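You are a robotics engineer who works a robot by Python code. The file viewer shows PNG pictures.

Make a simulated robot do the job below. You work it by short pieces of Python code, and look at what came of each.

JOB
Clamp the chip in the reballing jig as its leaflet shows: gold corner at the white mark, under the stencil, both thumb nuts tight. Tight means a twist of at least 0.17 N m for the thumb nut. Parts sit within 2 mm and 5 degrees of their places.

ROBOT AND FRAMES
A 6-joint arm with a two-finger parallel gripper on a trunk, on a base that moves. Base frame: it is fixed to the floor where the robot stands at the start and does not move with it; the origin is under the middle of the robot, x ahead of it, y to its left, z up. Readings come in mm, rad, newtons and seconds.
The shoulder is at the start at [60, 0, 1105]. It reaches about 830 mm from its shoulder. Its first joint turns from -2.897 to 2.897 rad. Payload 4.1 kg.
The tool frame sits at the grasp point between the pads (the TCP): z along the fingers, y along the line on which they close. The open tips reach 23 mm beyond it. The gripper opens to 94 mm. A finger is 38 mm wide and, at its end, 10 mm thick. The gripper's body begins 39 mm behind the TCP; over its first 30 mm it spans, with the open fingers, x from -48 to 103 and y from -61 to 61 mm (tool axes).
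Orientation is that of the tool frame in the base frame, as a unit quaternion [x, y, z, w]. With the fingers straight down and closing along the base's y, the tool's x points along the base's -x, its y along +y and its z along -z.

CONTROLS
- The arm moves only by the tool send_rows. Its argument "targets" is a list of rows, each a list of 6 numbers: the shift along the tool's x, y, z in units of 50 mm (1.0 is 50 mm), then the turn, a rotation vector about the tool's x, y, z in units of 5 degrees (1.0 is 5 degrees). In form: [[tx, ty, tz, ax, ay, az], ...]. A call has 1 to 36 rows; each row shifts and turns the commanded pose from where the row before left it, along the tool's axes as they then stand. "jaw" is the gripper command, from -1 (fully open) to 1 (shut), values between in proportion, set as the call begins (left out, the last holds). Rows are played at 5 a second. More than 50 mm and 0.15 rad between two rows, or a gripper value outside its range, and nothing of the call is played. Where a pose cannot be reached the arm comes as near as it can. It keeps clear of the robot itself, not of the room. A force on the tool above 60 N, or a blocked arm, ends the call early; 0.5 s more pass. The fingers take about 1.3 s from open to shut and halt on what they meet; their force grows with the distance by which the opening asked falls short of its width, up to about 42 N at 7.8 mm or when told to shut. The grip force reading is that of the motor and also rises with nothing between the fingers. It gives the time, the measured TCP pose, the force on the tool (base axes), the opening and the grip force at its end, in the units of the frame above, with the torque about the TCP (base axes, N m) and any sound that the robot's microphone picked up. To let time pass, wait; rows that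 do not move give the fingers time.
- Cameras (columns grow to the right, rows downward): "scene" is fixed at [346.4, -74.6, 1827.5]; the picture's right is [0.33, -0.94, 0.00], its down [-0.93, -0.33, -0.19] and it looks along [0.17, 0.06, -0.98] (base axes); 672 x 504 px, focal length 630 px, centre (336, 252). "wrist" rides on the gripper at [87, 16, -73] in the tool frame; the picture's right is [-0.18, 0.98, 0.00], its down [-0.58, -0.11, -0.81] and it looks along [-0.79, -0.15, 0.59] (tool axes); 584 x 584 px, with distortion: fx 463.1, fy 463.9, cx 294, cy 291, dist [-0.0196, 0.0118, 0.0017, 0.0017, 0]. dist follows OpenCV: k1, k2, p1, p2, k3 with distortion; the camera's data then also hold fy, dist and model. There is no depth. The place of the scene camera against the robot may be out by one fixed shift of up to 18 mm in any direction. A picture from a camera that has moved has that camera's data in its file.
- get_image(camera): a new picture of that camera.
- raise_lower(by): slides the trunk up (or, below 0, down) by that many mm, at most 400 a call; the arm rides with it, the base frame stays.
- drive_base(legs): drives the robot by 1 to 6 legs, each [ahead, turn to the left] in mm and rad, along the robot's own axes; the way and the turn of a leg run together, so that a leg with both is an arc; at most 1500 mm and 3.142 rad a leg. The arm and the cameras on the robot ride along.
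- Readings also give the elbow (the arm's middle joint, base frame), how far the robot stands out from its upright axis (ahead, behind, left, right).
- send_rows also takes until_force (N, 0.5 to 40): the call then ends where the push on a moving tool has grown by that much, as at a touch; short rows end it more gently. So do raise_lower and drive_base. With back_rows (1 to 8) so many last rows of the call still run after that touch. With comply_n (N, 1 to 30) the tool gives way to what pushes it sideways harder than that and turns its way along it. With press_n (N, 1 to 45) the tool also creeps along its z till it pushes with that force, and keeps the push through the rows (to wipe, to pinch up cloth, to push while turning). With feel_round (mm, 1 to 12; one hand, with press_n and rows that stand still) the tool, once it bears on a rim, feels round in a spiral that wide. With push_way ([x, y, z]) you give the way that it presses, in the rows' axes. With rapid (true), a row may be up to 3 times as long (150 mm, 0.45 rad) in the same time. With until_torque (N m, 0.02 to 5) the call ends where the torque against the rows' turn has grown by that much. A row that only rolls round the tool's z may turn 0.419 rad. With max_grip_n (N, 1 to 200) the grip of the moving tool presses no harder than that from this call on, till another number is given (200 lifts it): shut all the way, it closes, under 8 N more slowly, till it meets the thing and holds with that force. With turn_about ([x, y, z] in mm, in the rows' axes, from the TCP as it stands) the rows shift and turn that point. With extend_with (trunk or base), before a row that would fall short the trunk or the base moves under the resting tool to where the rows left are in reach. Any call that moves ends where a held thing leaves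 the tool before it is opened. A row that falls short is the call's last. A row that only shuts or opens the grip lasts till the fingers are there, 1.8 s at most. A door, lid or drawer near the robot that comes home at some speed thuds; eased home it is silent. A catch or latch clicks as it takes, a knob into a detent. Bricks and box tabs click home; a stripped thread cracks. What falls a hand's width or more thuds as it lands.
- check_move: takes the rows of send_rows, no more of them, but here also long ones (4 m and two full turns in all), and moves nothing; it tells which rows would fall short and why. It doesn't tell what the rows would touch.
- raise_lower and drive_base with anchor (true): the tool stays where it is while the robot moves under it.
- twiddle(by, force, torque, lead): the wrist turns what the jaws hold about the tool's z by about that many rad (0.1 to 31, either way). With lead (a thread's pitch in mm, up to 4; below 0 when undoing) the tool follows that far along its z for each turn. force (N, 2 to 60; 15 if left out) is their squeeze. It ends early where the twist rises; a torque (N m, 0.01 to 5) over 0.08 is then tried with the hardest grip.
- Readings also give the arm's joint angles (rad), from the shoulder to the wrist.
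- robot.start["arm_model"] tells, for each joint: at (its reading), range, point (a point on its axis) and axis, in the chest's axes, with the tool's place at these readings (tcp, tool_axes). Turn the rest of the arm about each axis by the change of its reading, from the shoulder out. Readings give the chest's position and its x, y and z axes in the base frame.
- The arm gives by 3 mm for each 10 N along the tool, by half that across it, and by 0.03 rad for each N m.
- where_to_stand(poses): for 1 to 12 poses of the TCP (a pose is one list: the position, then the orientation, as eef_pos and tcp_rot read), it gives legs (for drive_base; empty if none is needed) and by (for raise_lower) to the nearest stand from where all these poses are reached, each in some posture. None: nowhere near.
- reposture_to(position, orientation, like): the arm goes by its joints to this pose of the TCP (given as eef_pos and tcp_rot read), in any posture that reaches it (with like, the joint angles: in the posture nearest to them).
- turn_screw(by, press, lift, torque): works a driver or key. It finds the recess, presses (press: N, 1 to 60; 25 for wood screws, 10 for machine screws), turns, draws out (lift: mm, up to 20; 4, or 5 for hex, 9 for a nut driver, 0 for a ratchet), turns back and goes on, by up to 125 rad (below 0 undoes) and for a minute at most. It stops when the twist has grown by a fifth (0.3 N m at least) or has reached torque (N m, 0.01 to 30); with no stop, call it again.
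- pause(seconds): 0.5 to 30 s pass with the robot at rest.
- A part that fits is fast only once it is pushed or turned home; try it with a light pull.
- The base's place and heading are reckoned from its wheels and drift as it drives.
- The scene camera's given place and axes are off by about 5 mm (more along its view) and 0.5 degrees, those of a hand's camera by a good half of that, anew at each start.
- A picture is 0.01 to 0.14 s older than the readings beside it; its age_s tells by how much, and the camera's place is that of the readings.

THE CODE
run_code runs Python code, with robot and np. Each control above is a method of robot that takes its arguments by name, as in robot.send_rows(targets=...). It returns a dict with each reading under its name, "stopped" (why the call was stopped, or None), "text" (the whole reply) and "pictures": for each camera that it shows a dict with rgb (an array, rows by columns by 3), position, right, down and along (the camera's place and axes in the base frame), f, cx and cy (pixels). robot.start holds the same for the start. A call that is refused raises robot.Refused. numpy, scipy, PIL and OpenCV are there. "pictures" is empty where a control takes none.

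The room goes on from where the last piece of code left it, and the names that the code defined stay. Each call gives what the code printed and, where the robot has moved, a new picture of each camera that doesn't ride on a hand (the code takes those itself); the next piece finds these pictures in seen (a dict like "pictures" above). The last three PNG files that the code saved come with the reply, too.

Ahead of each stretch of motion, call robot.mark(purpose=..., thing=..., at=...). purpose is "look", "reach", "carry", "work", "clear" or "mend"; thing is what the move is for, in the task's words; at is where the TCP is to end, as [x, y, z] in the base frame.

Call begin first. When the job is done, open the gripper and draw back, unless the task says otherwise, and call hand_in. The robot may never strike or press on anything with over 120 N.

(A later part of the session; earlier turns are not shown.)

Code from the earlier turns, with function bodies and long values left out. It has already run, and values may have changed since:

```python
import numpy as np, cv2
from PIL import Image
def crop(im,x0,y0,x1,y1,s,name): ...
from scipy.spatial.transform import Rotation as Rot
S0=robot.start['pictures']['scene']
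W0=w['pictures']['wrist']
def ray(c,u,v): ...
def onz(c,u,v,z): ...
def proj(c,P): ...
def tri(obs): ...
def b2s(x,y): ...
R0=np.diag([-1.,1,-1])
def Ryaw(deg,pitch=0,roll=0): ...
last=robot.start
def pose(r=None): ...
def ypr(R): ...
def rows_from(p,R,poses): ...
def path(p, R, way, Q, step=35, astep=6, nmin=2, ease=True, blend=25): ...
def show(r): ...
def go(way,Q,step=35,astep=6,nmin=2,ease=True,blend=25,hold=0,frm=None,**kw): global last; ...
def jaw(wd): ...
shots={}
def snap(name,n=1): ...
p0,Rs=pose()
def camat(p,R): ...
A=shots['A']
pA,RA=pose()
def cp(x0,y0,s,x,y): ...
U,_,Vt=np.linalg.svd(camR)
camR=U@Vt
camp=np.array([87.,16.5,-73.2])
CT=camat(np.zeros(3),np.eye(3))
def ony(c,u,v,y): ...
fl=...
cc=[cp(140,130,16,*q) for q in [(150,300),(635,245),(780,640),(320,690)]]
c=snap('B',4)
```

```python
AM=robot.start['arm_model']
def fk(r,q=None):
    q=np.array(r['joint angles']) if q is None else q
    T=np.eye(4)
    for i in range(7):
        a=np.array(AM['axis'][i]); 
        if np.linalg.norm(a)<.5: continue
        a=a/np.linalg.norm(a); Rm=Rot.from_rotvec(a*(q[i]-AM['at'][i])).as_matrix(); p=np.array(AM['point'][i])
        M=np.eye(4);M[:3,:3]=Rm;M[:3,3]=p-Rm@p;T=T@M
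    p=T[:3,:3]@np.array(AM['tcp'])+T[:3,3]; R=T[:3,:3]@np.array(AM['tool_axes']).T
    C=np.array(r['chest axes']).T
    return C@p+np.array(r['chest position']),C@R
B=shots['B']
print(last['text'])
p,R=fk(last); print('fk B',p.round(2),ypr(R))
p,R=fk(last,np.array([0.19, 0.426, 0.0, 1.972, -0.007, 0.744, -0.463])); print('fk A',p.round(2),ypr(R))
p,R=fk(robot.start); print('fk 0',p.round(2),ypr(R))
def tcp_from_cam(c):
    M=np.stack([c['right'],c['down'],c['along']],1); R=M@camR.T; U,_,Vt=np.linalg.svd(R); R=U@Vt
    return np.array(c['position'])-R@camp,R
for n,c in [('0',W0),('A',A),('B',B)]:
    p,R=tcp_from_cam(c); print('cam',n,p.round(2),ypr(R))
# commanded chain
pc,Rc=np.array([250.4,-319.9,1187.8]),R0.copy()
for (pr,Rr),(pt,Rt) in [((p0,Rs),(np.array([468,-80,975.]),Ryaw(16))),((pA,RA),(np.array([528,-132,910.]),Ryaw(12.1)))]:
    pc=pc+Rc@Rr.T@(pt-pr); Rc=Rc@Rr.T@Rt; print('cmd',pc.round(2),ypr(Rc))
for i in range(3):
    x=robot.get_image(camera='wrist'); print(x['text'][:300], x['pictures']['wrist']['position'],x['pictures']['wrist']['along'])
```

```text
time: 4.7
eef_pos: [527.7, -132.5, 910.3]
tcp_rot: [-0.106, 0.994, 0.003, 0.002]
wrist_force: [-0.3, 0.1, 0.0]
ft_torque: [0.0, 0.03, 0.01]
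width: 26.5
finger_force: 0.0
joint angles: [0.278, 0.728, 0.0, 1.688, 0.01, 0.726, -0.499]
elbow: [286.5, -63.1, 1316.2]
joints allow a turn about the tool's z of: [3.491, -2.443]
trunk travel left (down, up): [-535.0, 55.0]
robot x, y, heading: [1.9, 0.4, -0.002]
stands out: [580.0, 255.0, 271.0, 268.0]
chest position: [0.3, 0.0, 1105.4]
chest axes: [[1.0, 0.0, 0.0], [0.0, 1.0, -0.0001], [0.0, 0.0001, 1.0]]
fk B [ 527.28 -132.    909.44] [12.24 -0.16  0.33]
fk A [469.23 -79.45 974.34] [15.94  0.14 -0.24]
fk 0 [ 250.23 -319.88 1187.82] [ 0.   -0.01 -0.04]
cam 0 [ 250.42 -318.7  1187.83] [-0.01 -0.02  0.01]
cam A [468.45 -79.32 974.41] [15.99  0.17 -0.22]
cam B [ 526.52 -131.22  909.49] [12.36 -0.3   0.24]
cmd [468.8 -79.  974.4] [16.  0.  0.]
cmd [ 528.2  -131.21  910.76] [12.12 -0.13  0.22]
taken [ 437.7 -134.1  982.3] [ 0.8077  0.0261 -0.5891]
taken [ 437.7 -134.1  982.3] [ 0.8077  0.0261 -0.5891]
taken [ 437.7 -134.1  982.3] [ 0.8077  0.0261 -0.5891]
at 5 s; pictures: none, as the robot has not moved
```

```python
from scipy import ndimage as ndi
from scipy.optimize import least_squares
def specks(c,thr=0.10):
    g=c['rgb'].astype(float).mean(2)
    bg=ndi.median_filter(g,9); d=(bg-g)/np.maximum(bg,1)
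    mx=ndi.maximum_filter(d,7); out=[]
    sd=np.sqrt(np.maximum(ndi.uniform_filter(bg**2,11)-ndi.uniform_filter(bg,11)**2,0))
    hsv=cv2.cvtColor(cv2.medianBlur(c['rgb'],9),cv2.COLOR_RGB2HSV)
    for y,x in zip(*np.where((d==mx)&(d>thr)&(sd<9)&(bg>95)&(hsv[...,1]<50))):
        if min(x,y)<5 or max(x,y)>578: continue
        wv=np.maximum(d[y-3:y+4,x-3:x+4]-0.25*d[y,x],0); yy,xx=np.mgrid[-3:4,-3:4]
        out.append((x+(wv*xx).sum()/wv.sum(),y+(wv*yy).sum()/wv.sum(),d[y,x]))
    return out
for n,c in [('A',A),('B',B),('0',W0)]:
    print(n)
    for u,v,d in specks(c):
        P=onz(c,u,v,855)
        if 480<P[0]<720 and -250<P[1]<-60: print('  ',round(u,2),round(v,2),round(d,2),P.round(1))
crop(B['rgb'],400,160,584,330,7,'a.png')
crop(B['rgb'],240,105,320,180,14,'b.png')
crop(B['rgb'],0,110,220,290,6,'c.png')
```

```text
A
   119.89 107.72 0.46 [ 507.1 -156.7  855. ]
   209.03 142.64 0.33 [ 522.5 -116.7  855. ]
   216.17 150.72 0.27 [ 527.  -113.4  855. ]
   183.52 158.05 0.49 [ 533.  -130.1  855. ]
   219.71 169.67 0.44 [ 538.7 -112.1  855. ]
   132.94 179.47 0.23 [ 549.4 -158.4  855. ]
   204.71 185.35 0.22 [ 550.  -120.5  855. ]
   211.72 185.16 0.22 [ 549.5 -116.7  855. ]
   131.62 185.8 0.38 [ 553.9 -159.9  855. ]
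   155.57 243.44 0.29 [ 599.4 -153.7  855. ]
   160.24 245.24 0.25 [ 600.8 -151.   855. ]
   155.47 252.45 0.35 [ 608. -155.  855.]
   252.2 291.0 0.32 [643.1 -93.1 855. ]
   263.06 299.0 0.37 [652.1 -85.2 855. ]
   252.67 305.0 0.35 [660.3 -92.4 855. ]
B
   390.41 35.05 0.12 [ 495.9 -106.1  855. ]
   264.07 39.8 0.45 [ 498.  -139.8  855. ]
   248.05 41.65 0.1 [ 498.6 -144.2  855. ]
   188.97 50.66 0.12 [ 501.4 -160.4  855. ]
   117.92 61.48 0.12 [ 504.8 -180.7  855. ]
   206.19 66.81 0.5 [ 505.8 -156.3  855. ]
   67.99 68.89 0.11 [ 507.2 -195.4  855. ]
   289.97 100.87 0.49 [ 515.8 -132.5  855. ]
   251.97 110.21 0.1 [ 519.1 -144.   855. ]
   339.97 117.45 0.45 [ 521.  -116.9  855. ]
   293.86 142.15 0.41 [ 530.3 -130.9  855. ]
   294.73 146.44 0.37 [ 532.  -130.5  855. ]
   294.0 152.77 0.37 [ 534.5 -130.7  855. ]
   122.07 200.97 0.44 [ 557.2 -193.5  855. ]
   107.16 219.38 0.41 [ 566.9 -201.9  855. ]
   125.86 231.79 0.14 [ 573.7 -196.5  855. ]
   117.19 291.42 0.25 [ 614.2 -211.1  855. ]
0
   447.0 197.93 0.19 [ 559.6 -196.   855. ]
   438.96 204.92 0.16 [ 569.2 -204.5  855. ]
   426.84 254.0 0.15 [ 657.2 -215.1  855. ]
at 5 s; pictures: a.png, b.png, c.png
```

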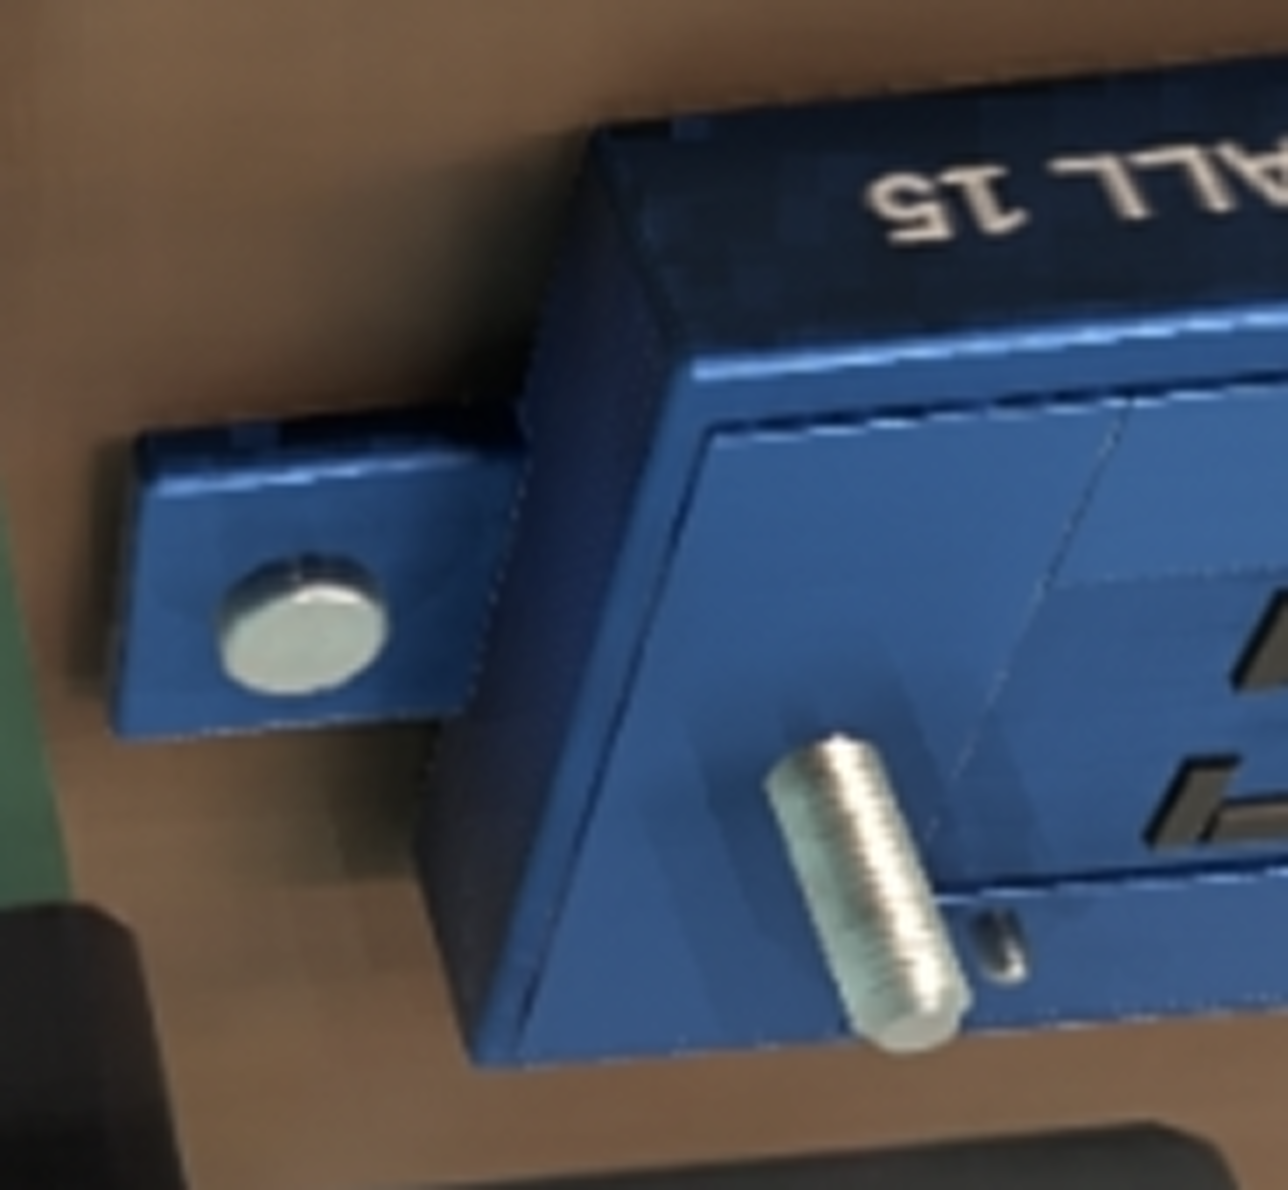

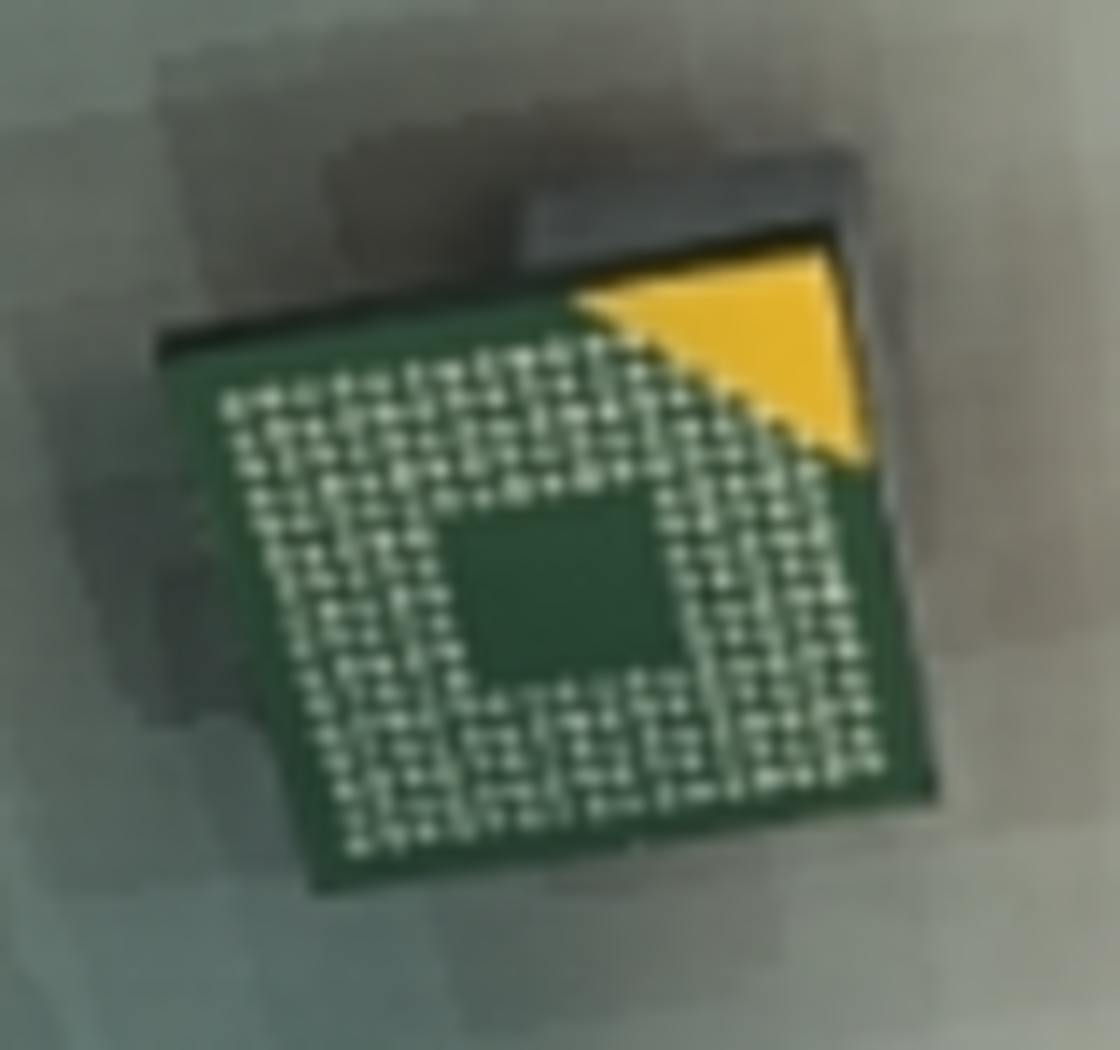

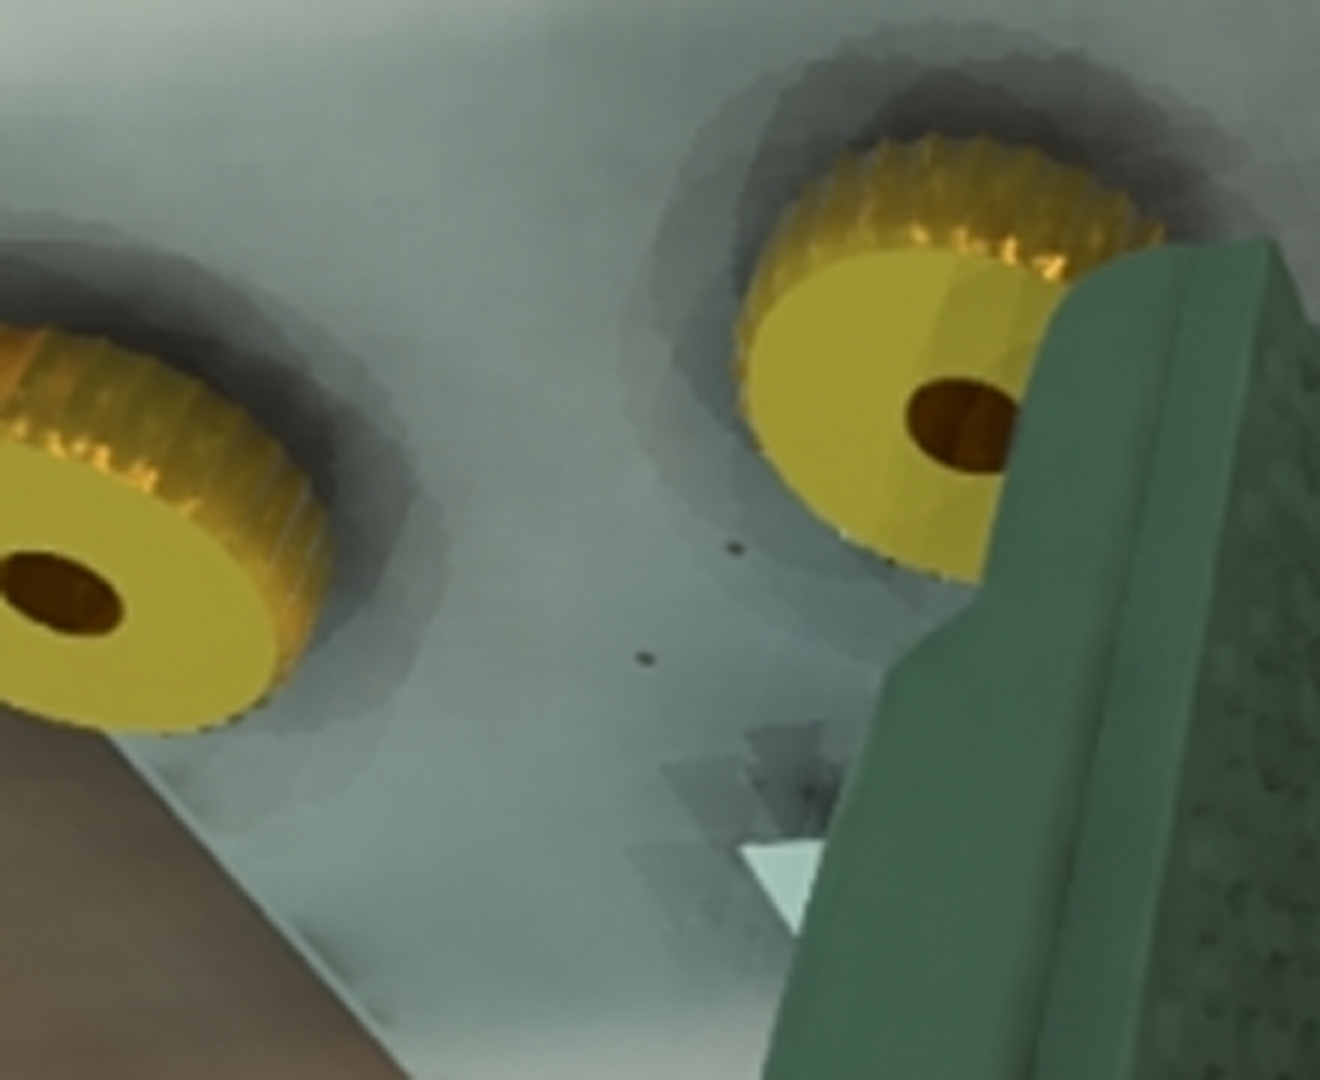

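```python
def best_pose(c,r=None,q=None):
    ps=[tcp_from_cam(c),c['tcp']]
    wts=[1,1]
    if 'fk' in c: ps.append(c['fk']); wts.append(2)
    wts=np.array(wts,float)/sum(wts)
    p=sum(wt*x[0] for wt,x in zip(wts,ps)); R=Rot.from_matrix([x[1] for x in ps]).mean(weights=wts).as_matrix()
    return p,R
W0=dict(W0); W0['tcp']=(p0,Rs); W0['fk']=fk(robot.start); W0['width']=94; shots['0']=W0
A['fk']=fk(last,np.array([0.19, 0.426, 0.0, 1.972, -0.007, 0.744, -0.463])); B['fk']=fk(last)
_snap=snap
def snap(name,n=4):
    c=_snap(name,n); c['fk']=fk(last); return c
obs={ # name: {view:(u,v,sigma)}
'm1':{'A':(119.89,107.72,.25),'B':(206.19,66.81,.25)},
'm2':{'A':(209.03,142.64,.25),'B':(339.97,117.45,.25)},
'm3':{'A':(*cp(140,130,16,573,20),.3),'B':(289.97,100.87,.25)},
'm4':{'A':(204.71,185.35,.25),'B':(*cp(200,80,6,731,630),.3)},
'm5':{'0':(447.0,197.93,.3),'B':(122.07,200.97,.25),'S':(*b2s(987,644),.4)},
'm6':{'0':(438.96,204.92,.3),'B':(107.16,219.38,.25),'S':(*b2s(1028,621),.4)},
'm7':{'A':(219.71,169.67,.25),'S':(*b2s(662,614),.4)},
'm8':{'A':(252.67,305.0,.25),'S':(*b2s(698,188),.4)},
'm9':{'A':(252.2,291.0,.25),'S':(*b2s(716,224),.4)},
'm10':{'0':(426.84,254.0,.3),'S':(*b2s(1167,320),.4)},
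'chipc':{'A':(*cp(140,130,16,472,479),.25),'B':(*cp(240,105,14,562,589),.25),'S':(*b2s(737,679),.4)},
'sthL':{'A':(*cp(100,110,5,527,678),.25),'B':(*cp(200,80,6,673,1141),.25),'S':(*b2s(762,438),.4)},
'stc3':{'0':(*cp(380,120,5,320,478),.6),'B':(*cp(0,110,6,738,846),.4),'S':(*b2s(1028,572),.5)},
'nut2':{'0':(*cp(380,120,5,198,424),.3),'B':(*cp(0,110,6,61,593),.3),'S':(*b2s(1110,709),.4)},
'nut1':{'B':(*cp(0,110,6,968,426),.5),'S':(*b2s(892,687),.4)},
'redhL':{'A':(*cp(100,110,5,628,1030),.3),'S':(*b2s(802,191),.4)},
'redhR':{'0':(*cp(380,120,5,397,715),.3),'S':(*b2s(1042,233),.4)},
'jrec':{'A':(*cp(300,170,6,118,279),.5),'B':(*cp(400,160,7,712,438),.5)},
'jseam':{'A':(*cp(300,170,6,346,268),.5),'B':(*cp(400,160,7,1130,404),.5)},
'jbr':{'A':(*cp(300,170,6,465,545),.5),'B':(*cp(400,160,7,1150,848),.5)},
'jbr2':{'A':(*cp(300,170,6,472,445),.5),'B':(*cp(400,160,7,1237,692),.5)},
'jpin':{'A':(*cp(300,170,6,391,617),.5),'B':(*cp(400,160,7,1008,970),.5),'S':(*b2s(418,302),.5)},
'jstR':{'A':(*cp(300,170,6,261,624),.6),'B':(*cp(400,160,7,912,1028),.6)},
'jtri':{'A':(*cp(300,170,6,755,311),.4),'S':(*b2s(278,424),.5)},
}
fobs=[(94,-1,'n',89.4,169.0),(94,-1,'f',150,260),(94,-1,'t',19.6,340.6),(94,1,'n',469.6,107.6),(94,1,'t',542,286.6),
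      (26.5,-1,'n',211.4,149.2),(26.5,1,'n',324.9,130.7)]
def mkcam(p,R,cp_,cR):
    M=R@cR; c={k:W0[k] for k in('f','fy','cx','cy','dist')}; c.update(position=p+R@cp_,right=M[:,0],down=M[:,1],along=M[:,2]); return c
def BA(obs,fobs,extra=None,verbose=True):
    views=sorted({v for o in obs.values() for v in o if v!='S'}); names=list(obs)
    bp={v:best_pose(shots[v]) for v in views}
    cams0={v:mkcam(*bp[v],camp,camR) for v in views}; cams0['S']=S0
    X0=[]
    for n in names:
        o=obs[n]
        X0.append(tri([(cams0[v],*o[v][:2]) for v in o])[0] if len(o)>1 else onz(cams0[list(o)[0]],*list(o.values())[0][:2],870))
    MS=np.stack([S0['right'],S0['down'],S0['along']],1)
    nv=len(views)
    x0=np.r_[np.zeros(12+6*nv),[855,0.4,18.7,22.8,-30],np.ravel(X0)]
    def unpack(x):
        hp=camp+x[:3]; hR=Rot.from_rotvec(np.radians(x[3:6])).as_matrix()@camR
        cams={};tc={}
        for i,v in enumerate(views):
            d=x[12+6*i:18+6*i]; tc[v]=(bp[v][0]+d[:3],Rot.from_rotvec(np.radians(d[3:])).as_matrix()@bp[v][1]); cams[v]=mkcam(*tc[v],hp,hR)
        M=Rot.from_rotvec(np.radians(x[9:12])).as_matrix()@MS
        cams['S']=dict(f=S0['f'],cx=S0['cx'],cy=S0['cy'],position=S0['position']+x[6:9],right=M[:,0],down=M[:,1],along=M[:,2])
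        g=x[12+6*nv:17+6*nv]; X=dict(zip(names,x[17+6*nv:].reshape(-1,3)))
        return hp,hR,cams,tc,g,X
    def res(x,lab=False):
        hp,hR,cams,tc,g,X=unpack(x); r=[x[:3]/3,x[3:6]/.35,x[6:9]/12,x[9:12]/.6]; L=[]
        for i in range(nv): r+= [x[12+6*i:15+6*i]/.35,x[15+6*i:18+6*i]/.06]
        r.append([(g[1]-.4)/.4,(g[2]-18.8)/.25,(g[3]-22.8)/.25])
        for n in names:
            for v,(u,vv,s) in obs[n].items():
                e=(proj(cams[v],X[n])[0]-(u,vv)); r.append(e/s); L.append((n,v,e.round(2)))
            if n[0]=='m': r.append([(X[n][2]-g[0])/.05])
        ct=mkcam(np.zeros(3),np.eye(3),hp,hR)
        for wd,sg,k,u,vv in fobs:
            P=(-g[2] if k=='f' else g[2],sg*(wd/2+g[1]),g[4] if k=='t' else g[3])
            e=proj(ct,P)[0]-(u,vv); r.append(e/(0.6 if k=='n' else 1.5)); L.append((k,wd*sg,e.round(2)))
        if extra: r.append(extra(X,cams))
        return L if lab else np.concatenate([np.ravel(q) for q in r])
    s=least_squares(res,x0,loss='soft_l1',f_scale=2)
    hp,hR,cams,tc,g,X=unpack(s.x)
    cov=np.linalg.inv(s.jac.T@s.jac); sd=np.sqrt(np.diag(cov))
    if verbose:
        print('cost',s.cost,'n',len(s.fun)-len(s.x)); print('hp',hp.round(2),'rot',s.x[3:6].round(2),'sd',sd[:6].round(2)); print('scene',s.x[6:12].round(2)); print('g',g.round(2),sd[12+6*nv:17+6*nv].round(2))
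        for i,v in enumerate(views): print(v,tc[v][0].round(2),ypr(tc[v][1]),s.x[12+6*i:18+6*i].round(2))
        for j,n in enumerate(names):
            if n[0]!='m': print(n,X[n].round(2),sd[17+6*nv+3*j:20+6*nv+3*j].round(2))
        print([l for l in res(s.x,True) if np.abs(l[2]).max()>.6])
    return hp,hR,cams,tc,g,X
hp,hR,cams,tc,g,X=BA(obs,fobs)
ccB=[cp(240,105,14,*q) for q in [(157,360),(832,245),(943,805),(314,897)]]
z=X['chipc'][2]
for v,q in (('A',cc),('B',ccB)):
    P=np.array([onz(cams[v],*k,z) for k in q]); d=np.roll(P,-1,0)-P
    print(v,P.mean(0).round(2),np.linalg.norm(d,axis=1).round(2),np.degrees(np.arctan2(d[:,1],d[:,0])).round(1))
```

```text
cost 48.319037368138936 n 60
hp [ 85.74  19.09 -74.85] rot [-0.09  0.17 -0.18] sd [0.39 0.28 0.5  0.11 0.1  0.1 ]
scene [ 1.9  -1.87  6.15 -0.06 -0.1  -0.13]
g [853.82   1.06  18.78  22.81 -29.05] [0.99 0.15 0.2  0.25 0.42]
0 [ 250.15 -319.81 1188.05] [-0.   -0.04 -0.01] [ 0.03  0.03  0.08  0.01 -0.03 -0.  ]
A [468.68 -79.59 973.86] [15.96  0.2  -0.2 ] [-0.22 -0.16 -0.28  0.02  0.06 -0.01]
B [ 527.38 -131.8   909.85] [12.25 -0.23  0.28] [ 0.18  0.13  0.18 -0.02 -0.01  0.  ]
chipc [ 529.37 -132.77  862.01] [0.89 0.36 1.1 ]
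sthL [ 592.18 -118.86  860.63] [1.19 0.41 1.06]
stc3 [ 581.4  -195.88  860.68] [1.24 0.75 1.13]
nut2 [ 553.08 -226.05  866.66] [0.88 0.78 0.89]
nut1 [ 539.2  -170.96  867.41] [1.19 0.62 1.38]
redhL [ 658.13 -107.8   867.04] [1.66 0.52 1.2 ]
redhR [ 668.01 -171.26  867.47] [1.77 0.8  1.59]
jrec [552.69 -55.28 870.01] [1.08 0.53 1.12]
jseam [549.81 -35.39 869.86] [1.04 0.6  1.1 ]
jbr [585.95 -15.89 869.4 ] [1.32 0.74 1.16]
jbr2 [570.87 -18.97 870.23] [1.19 0.7  1.13]
jpin [593.76 -21.88 872.75] [1.26 0.64 1.08]
jstR [578.93 -38.83 887.21] [1.33 0.67 1.1 ]
jtri [551.63   2.37 869.38] [1.48 0.83 1.59]
[('m8', 'S', array([ 5.71, -2.96]))]
A [ 529.28 -132.71  862.01] [15.12 14.71 15.06 14.75] [ 102.6   12.   -77.2 -167.7]
B [ 529.3  -132.79  862.01] [14.88 14.95 14.93 14.76] [ 102.3   12.2  -78.4 -168.1]
at 5 s; pictures: none, as the robot has not moved
```

```python
del obs['m8']['S']; del obs['m8']
def rect(c,cam,ctr,yaw,half,s,name=None):
    # top view, +x' up, +y' left
    hx,hy=half; xs=np.arange(hx,-hx,-1/s)-.5/s; ys=np.arange(hy,-hy,-1/s)-.5/s
    Xg,Yg=np.meshgrid(xs,ys,indexing='ij'); a=np.radians(yaw)
    P=np.stack([ctr[0]+Xg*np.cos(a)-Yg*np.sin(a),ctr[1]+Xg*np.sin(a)+Yg*np.cos(a),np.full_like(Xg,ctr[2])],-1)
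    uv=proj(cam,P.reshape(-1,3)).reshape(*Xg.shape,2).astype(np.float32)
    im=cv2.remap(c['rgb'],uv[...,0],uv[...,1],cv2.INTER_CUBIC)
    if name: Image.fromarray(im).save(name)
    return im
def loc(P,ctr,yaw): return Rot.from_euler('z',-yaw,degrees=True).apply(np.array(P)-ctr)
C=X['chipc']
for v,q in [('B',cp(240,105,14,862,148)),('B',cp(240,105,14,527,188)),('B',cp(240,105,14,330,215)),('A',cp(140,130,16,700,162)),('A',cp(140,130,16,460,185))]:
    print(v,loc(onz(cams[v],*q,g[0]),C,12.2).round(2))
def gam(im,gm=.6): return (255*(im/255.)**gm).astype(np.uint8)
Image.fromarray(np.hstack([gam(rect(A,cams['A'],(C[0],C[1],g[0]),12.2,(16,16),20)),gam(rect(B,cams['B'],(C[0],C[1],g[0]),12.2,(16,16),20))])).save('a.png')
rect(A,cams['A'],(573.5,-7.5,870),9.5,(34,48),14,'b.png')
rect(B,cams['B'],(573.5,-7.5,870),9.5,(34,48),14,'c.png')
```

```text
B [-4.44  7.69 -8.2 ]
B [-4.87  0.08 -8.2 ]
B [-5.04 -4.45 -8.2 ]
A [-4.6   7.47 -8.2 ]
A [-4.7  -0.16 -8.2 ]
at 5 s; pictures: a.png, b.png, c.png
```

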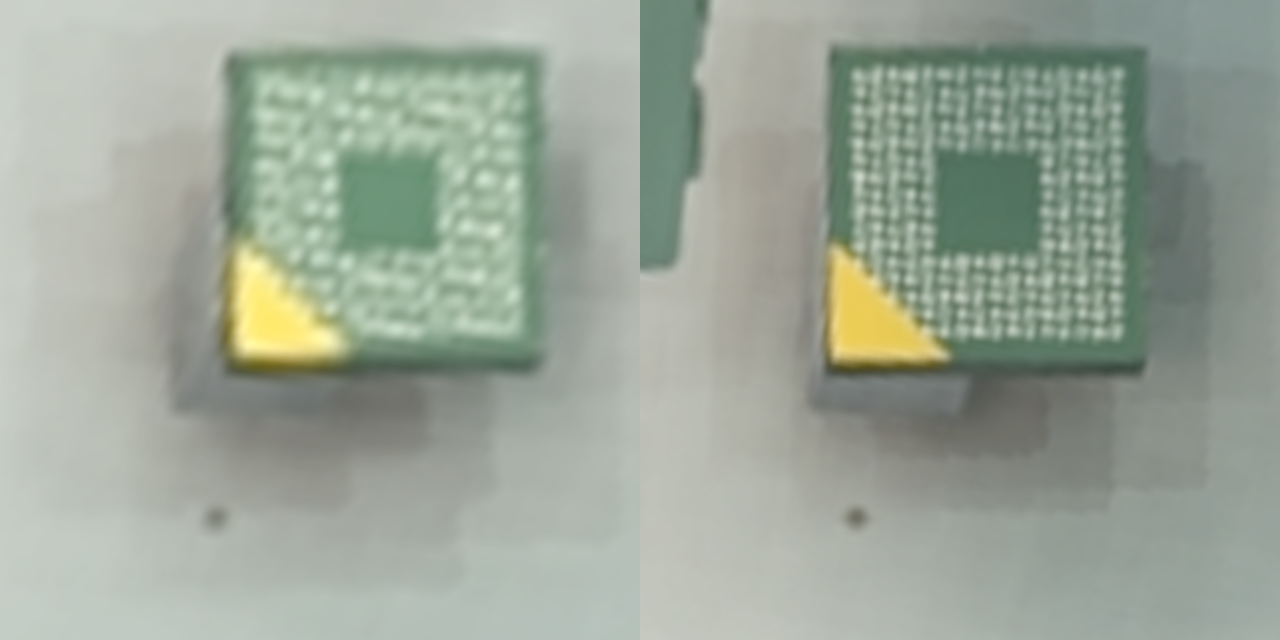

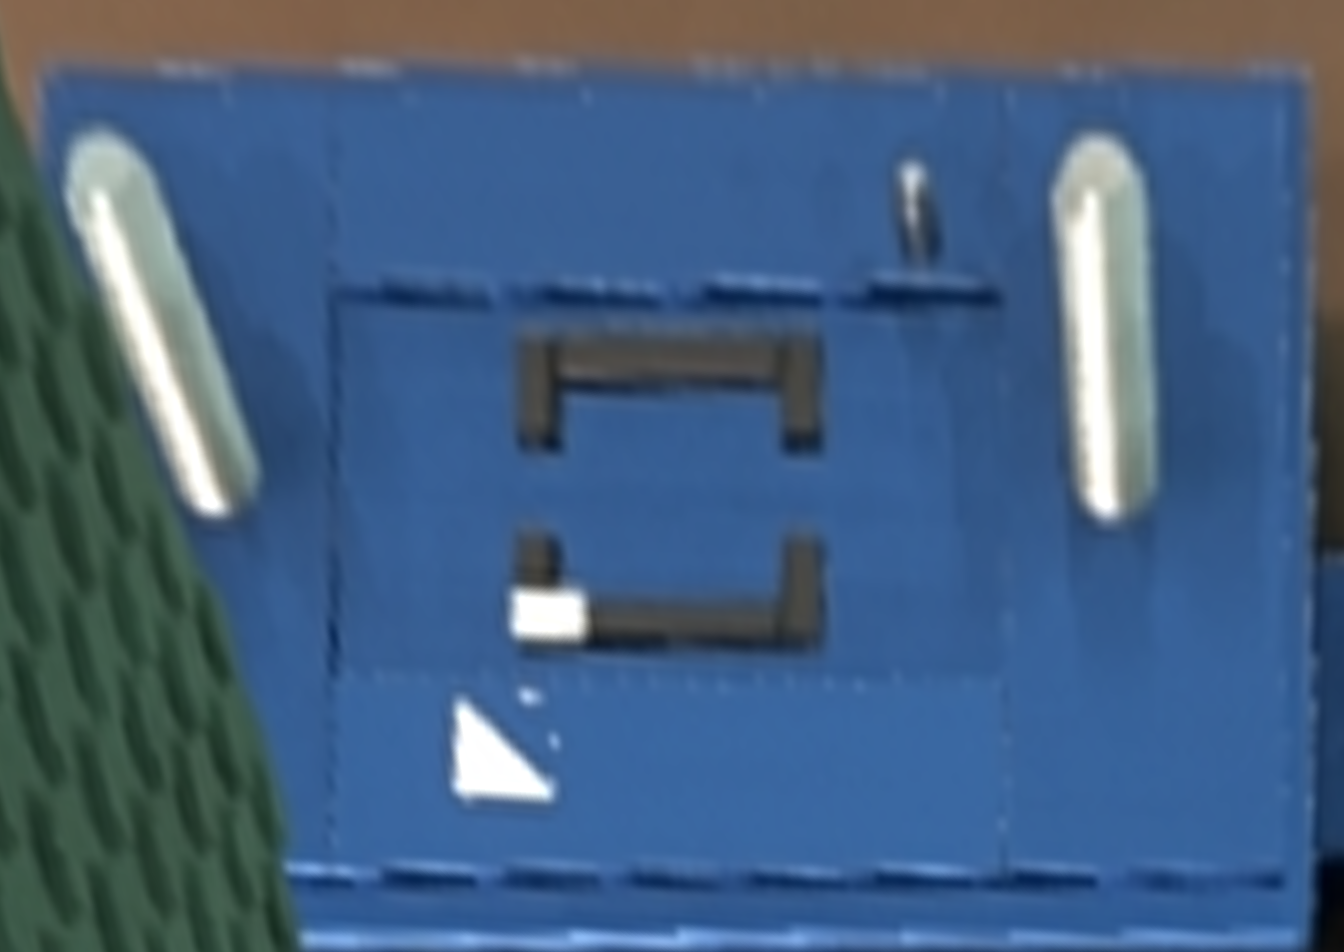

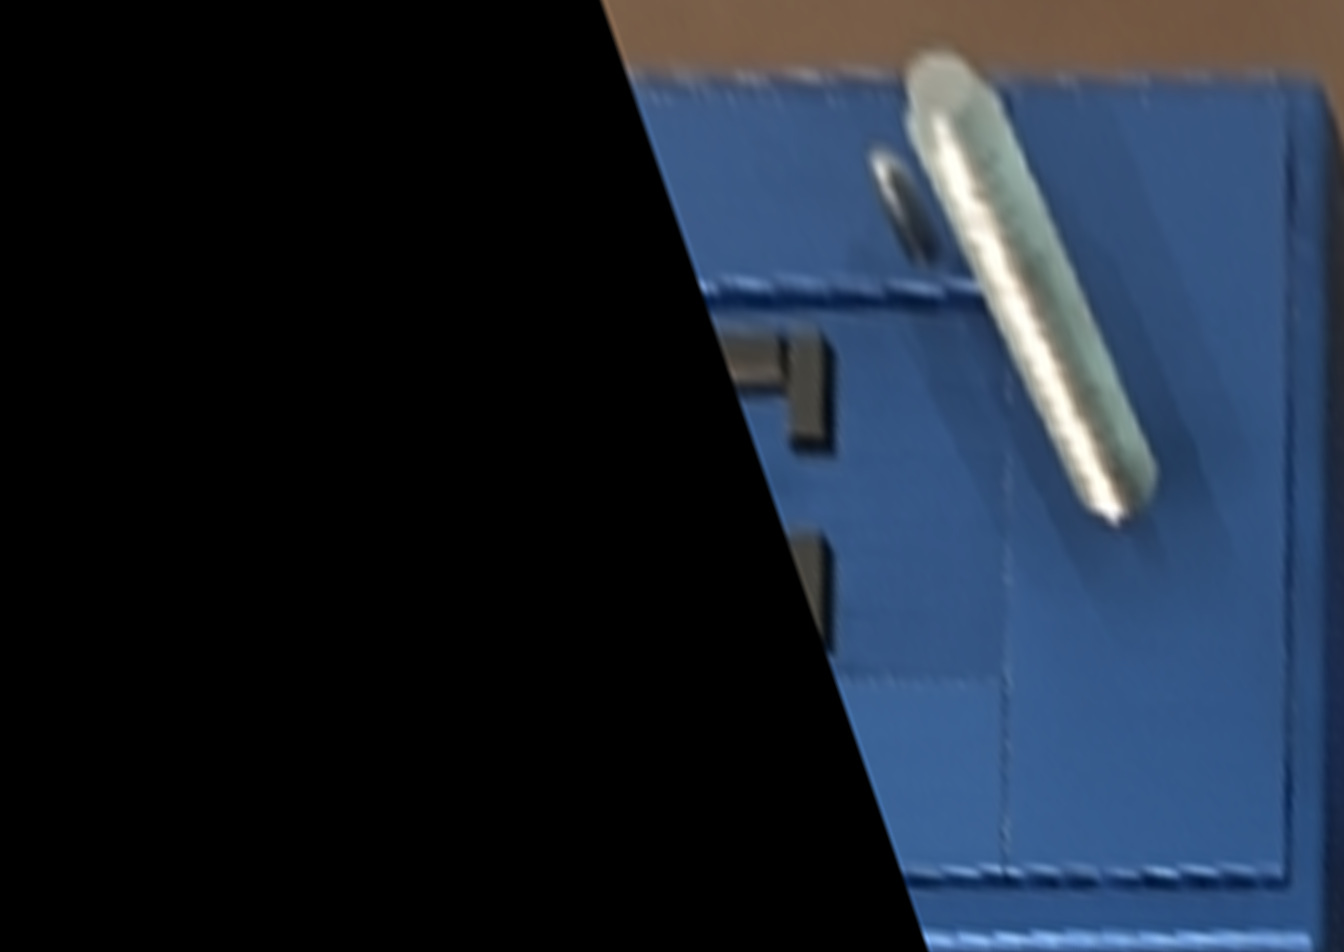

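```python
B16=snap('B16',16)
def enh(im,x0,y0,x1,y1,s,name,lo=20,hi=150,sat=2.5):
    c=im[y0:y1,x0:x1].astype(float); m=c.mean(2,keepdims=True); c=m+(c-m)*sat
    c=np.clip((c-lo)/(hi-lo),0,1)*255
    Image.fromarray(cv2.resize(c.astype(np.uint8),None,fx=s,fy=s,interpolation=cv2.INTER_CUBIC)).save(name)
enh(B16['rgb'],235,100,320,180,13,'a.png')
enh(A['rgb'],140,130,200,185,16,'b.png',30,190)
enh(S0['rgb'],395,262,421,285,36,'c.png',30,190,1.5)
```

```text
at 5 s; pictures: a.png, b.png, c.png
```

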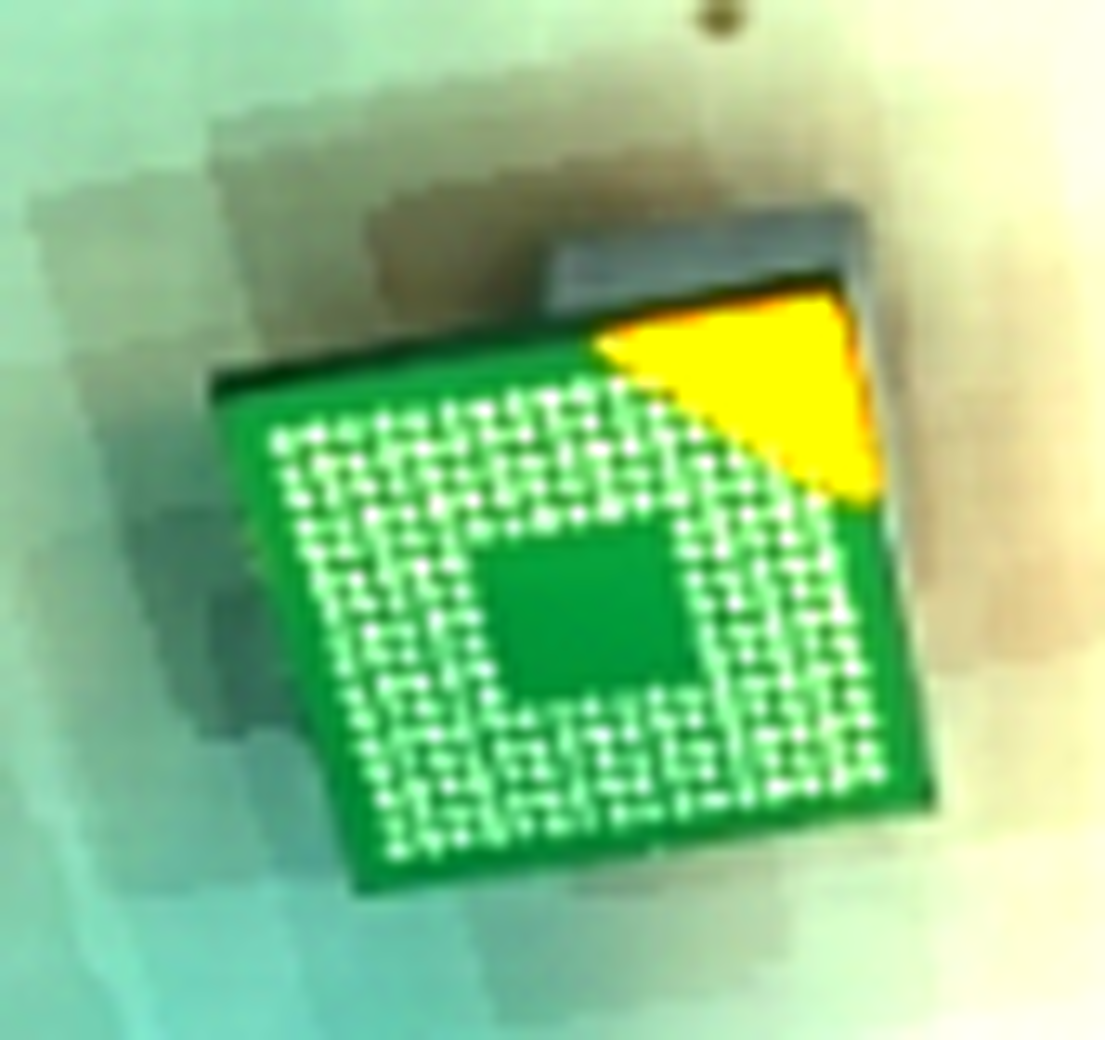

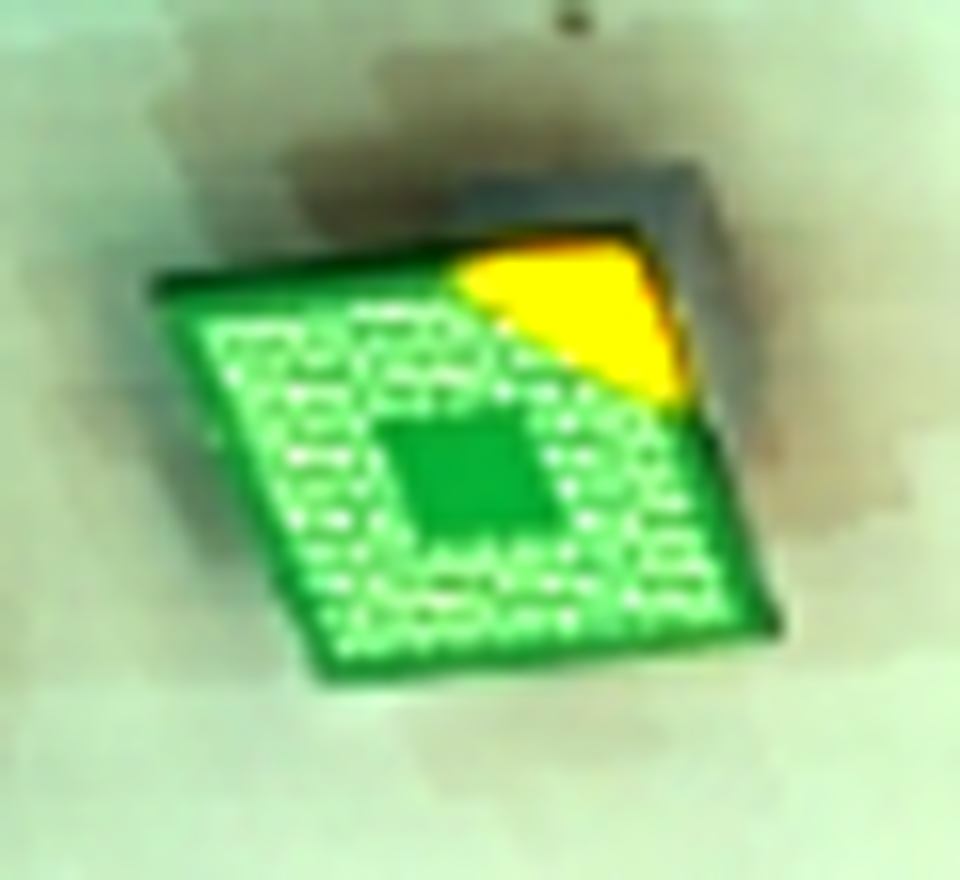

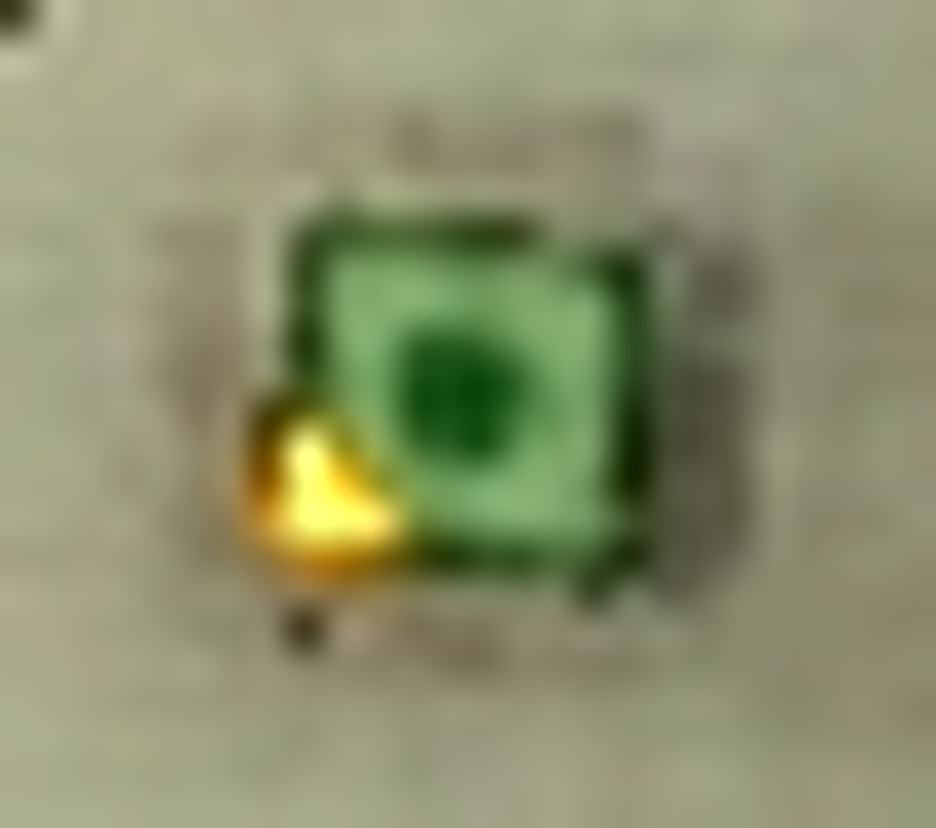

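```python
def now():
    c=robot.get_image(camera='wrist')['pictures']['wrist']; c=dict(c); c['tcp']=pose(); c['fk']=fk(last); return best_pose(c)
robot.mark(purpose='reach',thing='chip',at=[529.2,-131.8,883])
go([(529.2,-131.8,883.0)],Ryaw(12.2),step=9,frm=tc['B'],hold=1)
c=snap('C',8)
print(best_pose(c)[0].round(2),ypr(best_pose(c)[1]),c['fk'][0].round(2),tcp_from_cam(c)[0].round(2))
crop(c['rgb'],200,110,380,270,7,'a.png')
for u,v,d in specks(c):
    P=onz(mkcam(*best_pose(c),hp,hR),u,v,g[0])
    if 480<P[0]<720 and -250<P[1]<-60: print('  ',round(u,2),round(v,2),round(d,2),P.round(1))
print({k:X[k].round(1) for k in X if k[0]=='m'})
```

```text
t 5.8 pos [ 529.8 -131.9  883.8] ypr [12.29  0.2   0.25] F [0.7, -0.6, 0.4] T [-0.02, -0.01, -0.03] w 26.5 ff 0.0 stopped None
[ 529.93 -132.06  884.  ] [12.3   0.14  0.18] [ 530.23 -131.78  883.9 ] [ 529.45 -132.79  884.41]
   260.42 85.09 0.47 [ 501.5 -137.7  853.8]
   93.03 107.92 0.11 [ 508.4 -179.7  853.8]
   194.24 113.74 0.49 [ 509.5 -154.6  853.8]
   35.05 115.62 0.11 [ 510.9 -195.1  853.8]
   104.12 250.68 0.46 [ 562.2 -192.7  853.8]
   88.32 268.68 0.41 [ 572.  -201.3  853.8]
   108.11 283.35 0.13 [ 580.5 -196.6  853.8]
   107.93 288.92 0.16 [ 584.  -197.7  853.8]
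{'m1': array([ 508.5, -154.2,  853.8]), 'm2': array([ 523.9, -113.9,  853.8]), 'm3': array([ 518.6, -129.8,  853.8]), 'm4': array([ 551.4, -117.6,  853.8]), 'm5': array([ 560.9, -192.1,  853.8]), 'm6': array([ 570.7, -200.6,  853.8]), 'm7': array([ 540.1, -109.1,  853.8]), 'm8': array([661.6, -88.9, 853.8]), 'm9': array([645.1, -89.7, 853.8]), 'm10': array([ 659.8, -211. ,  853.8])}
at 6 s; pictures: scene, C.png, a.png
```

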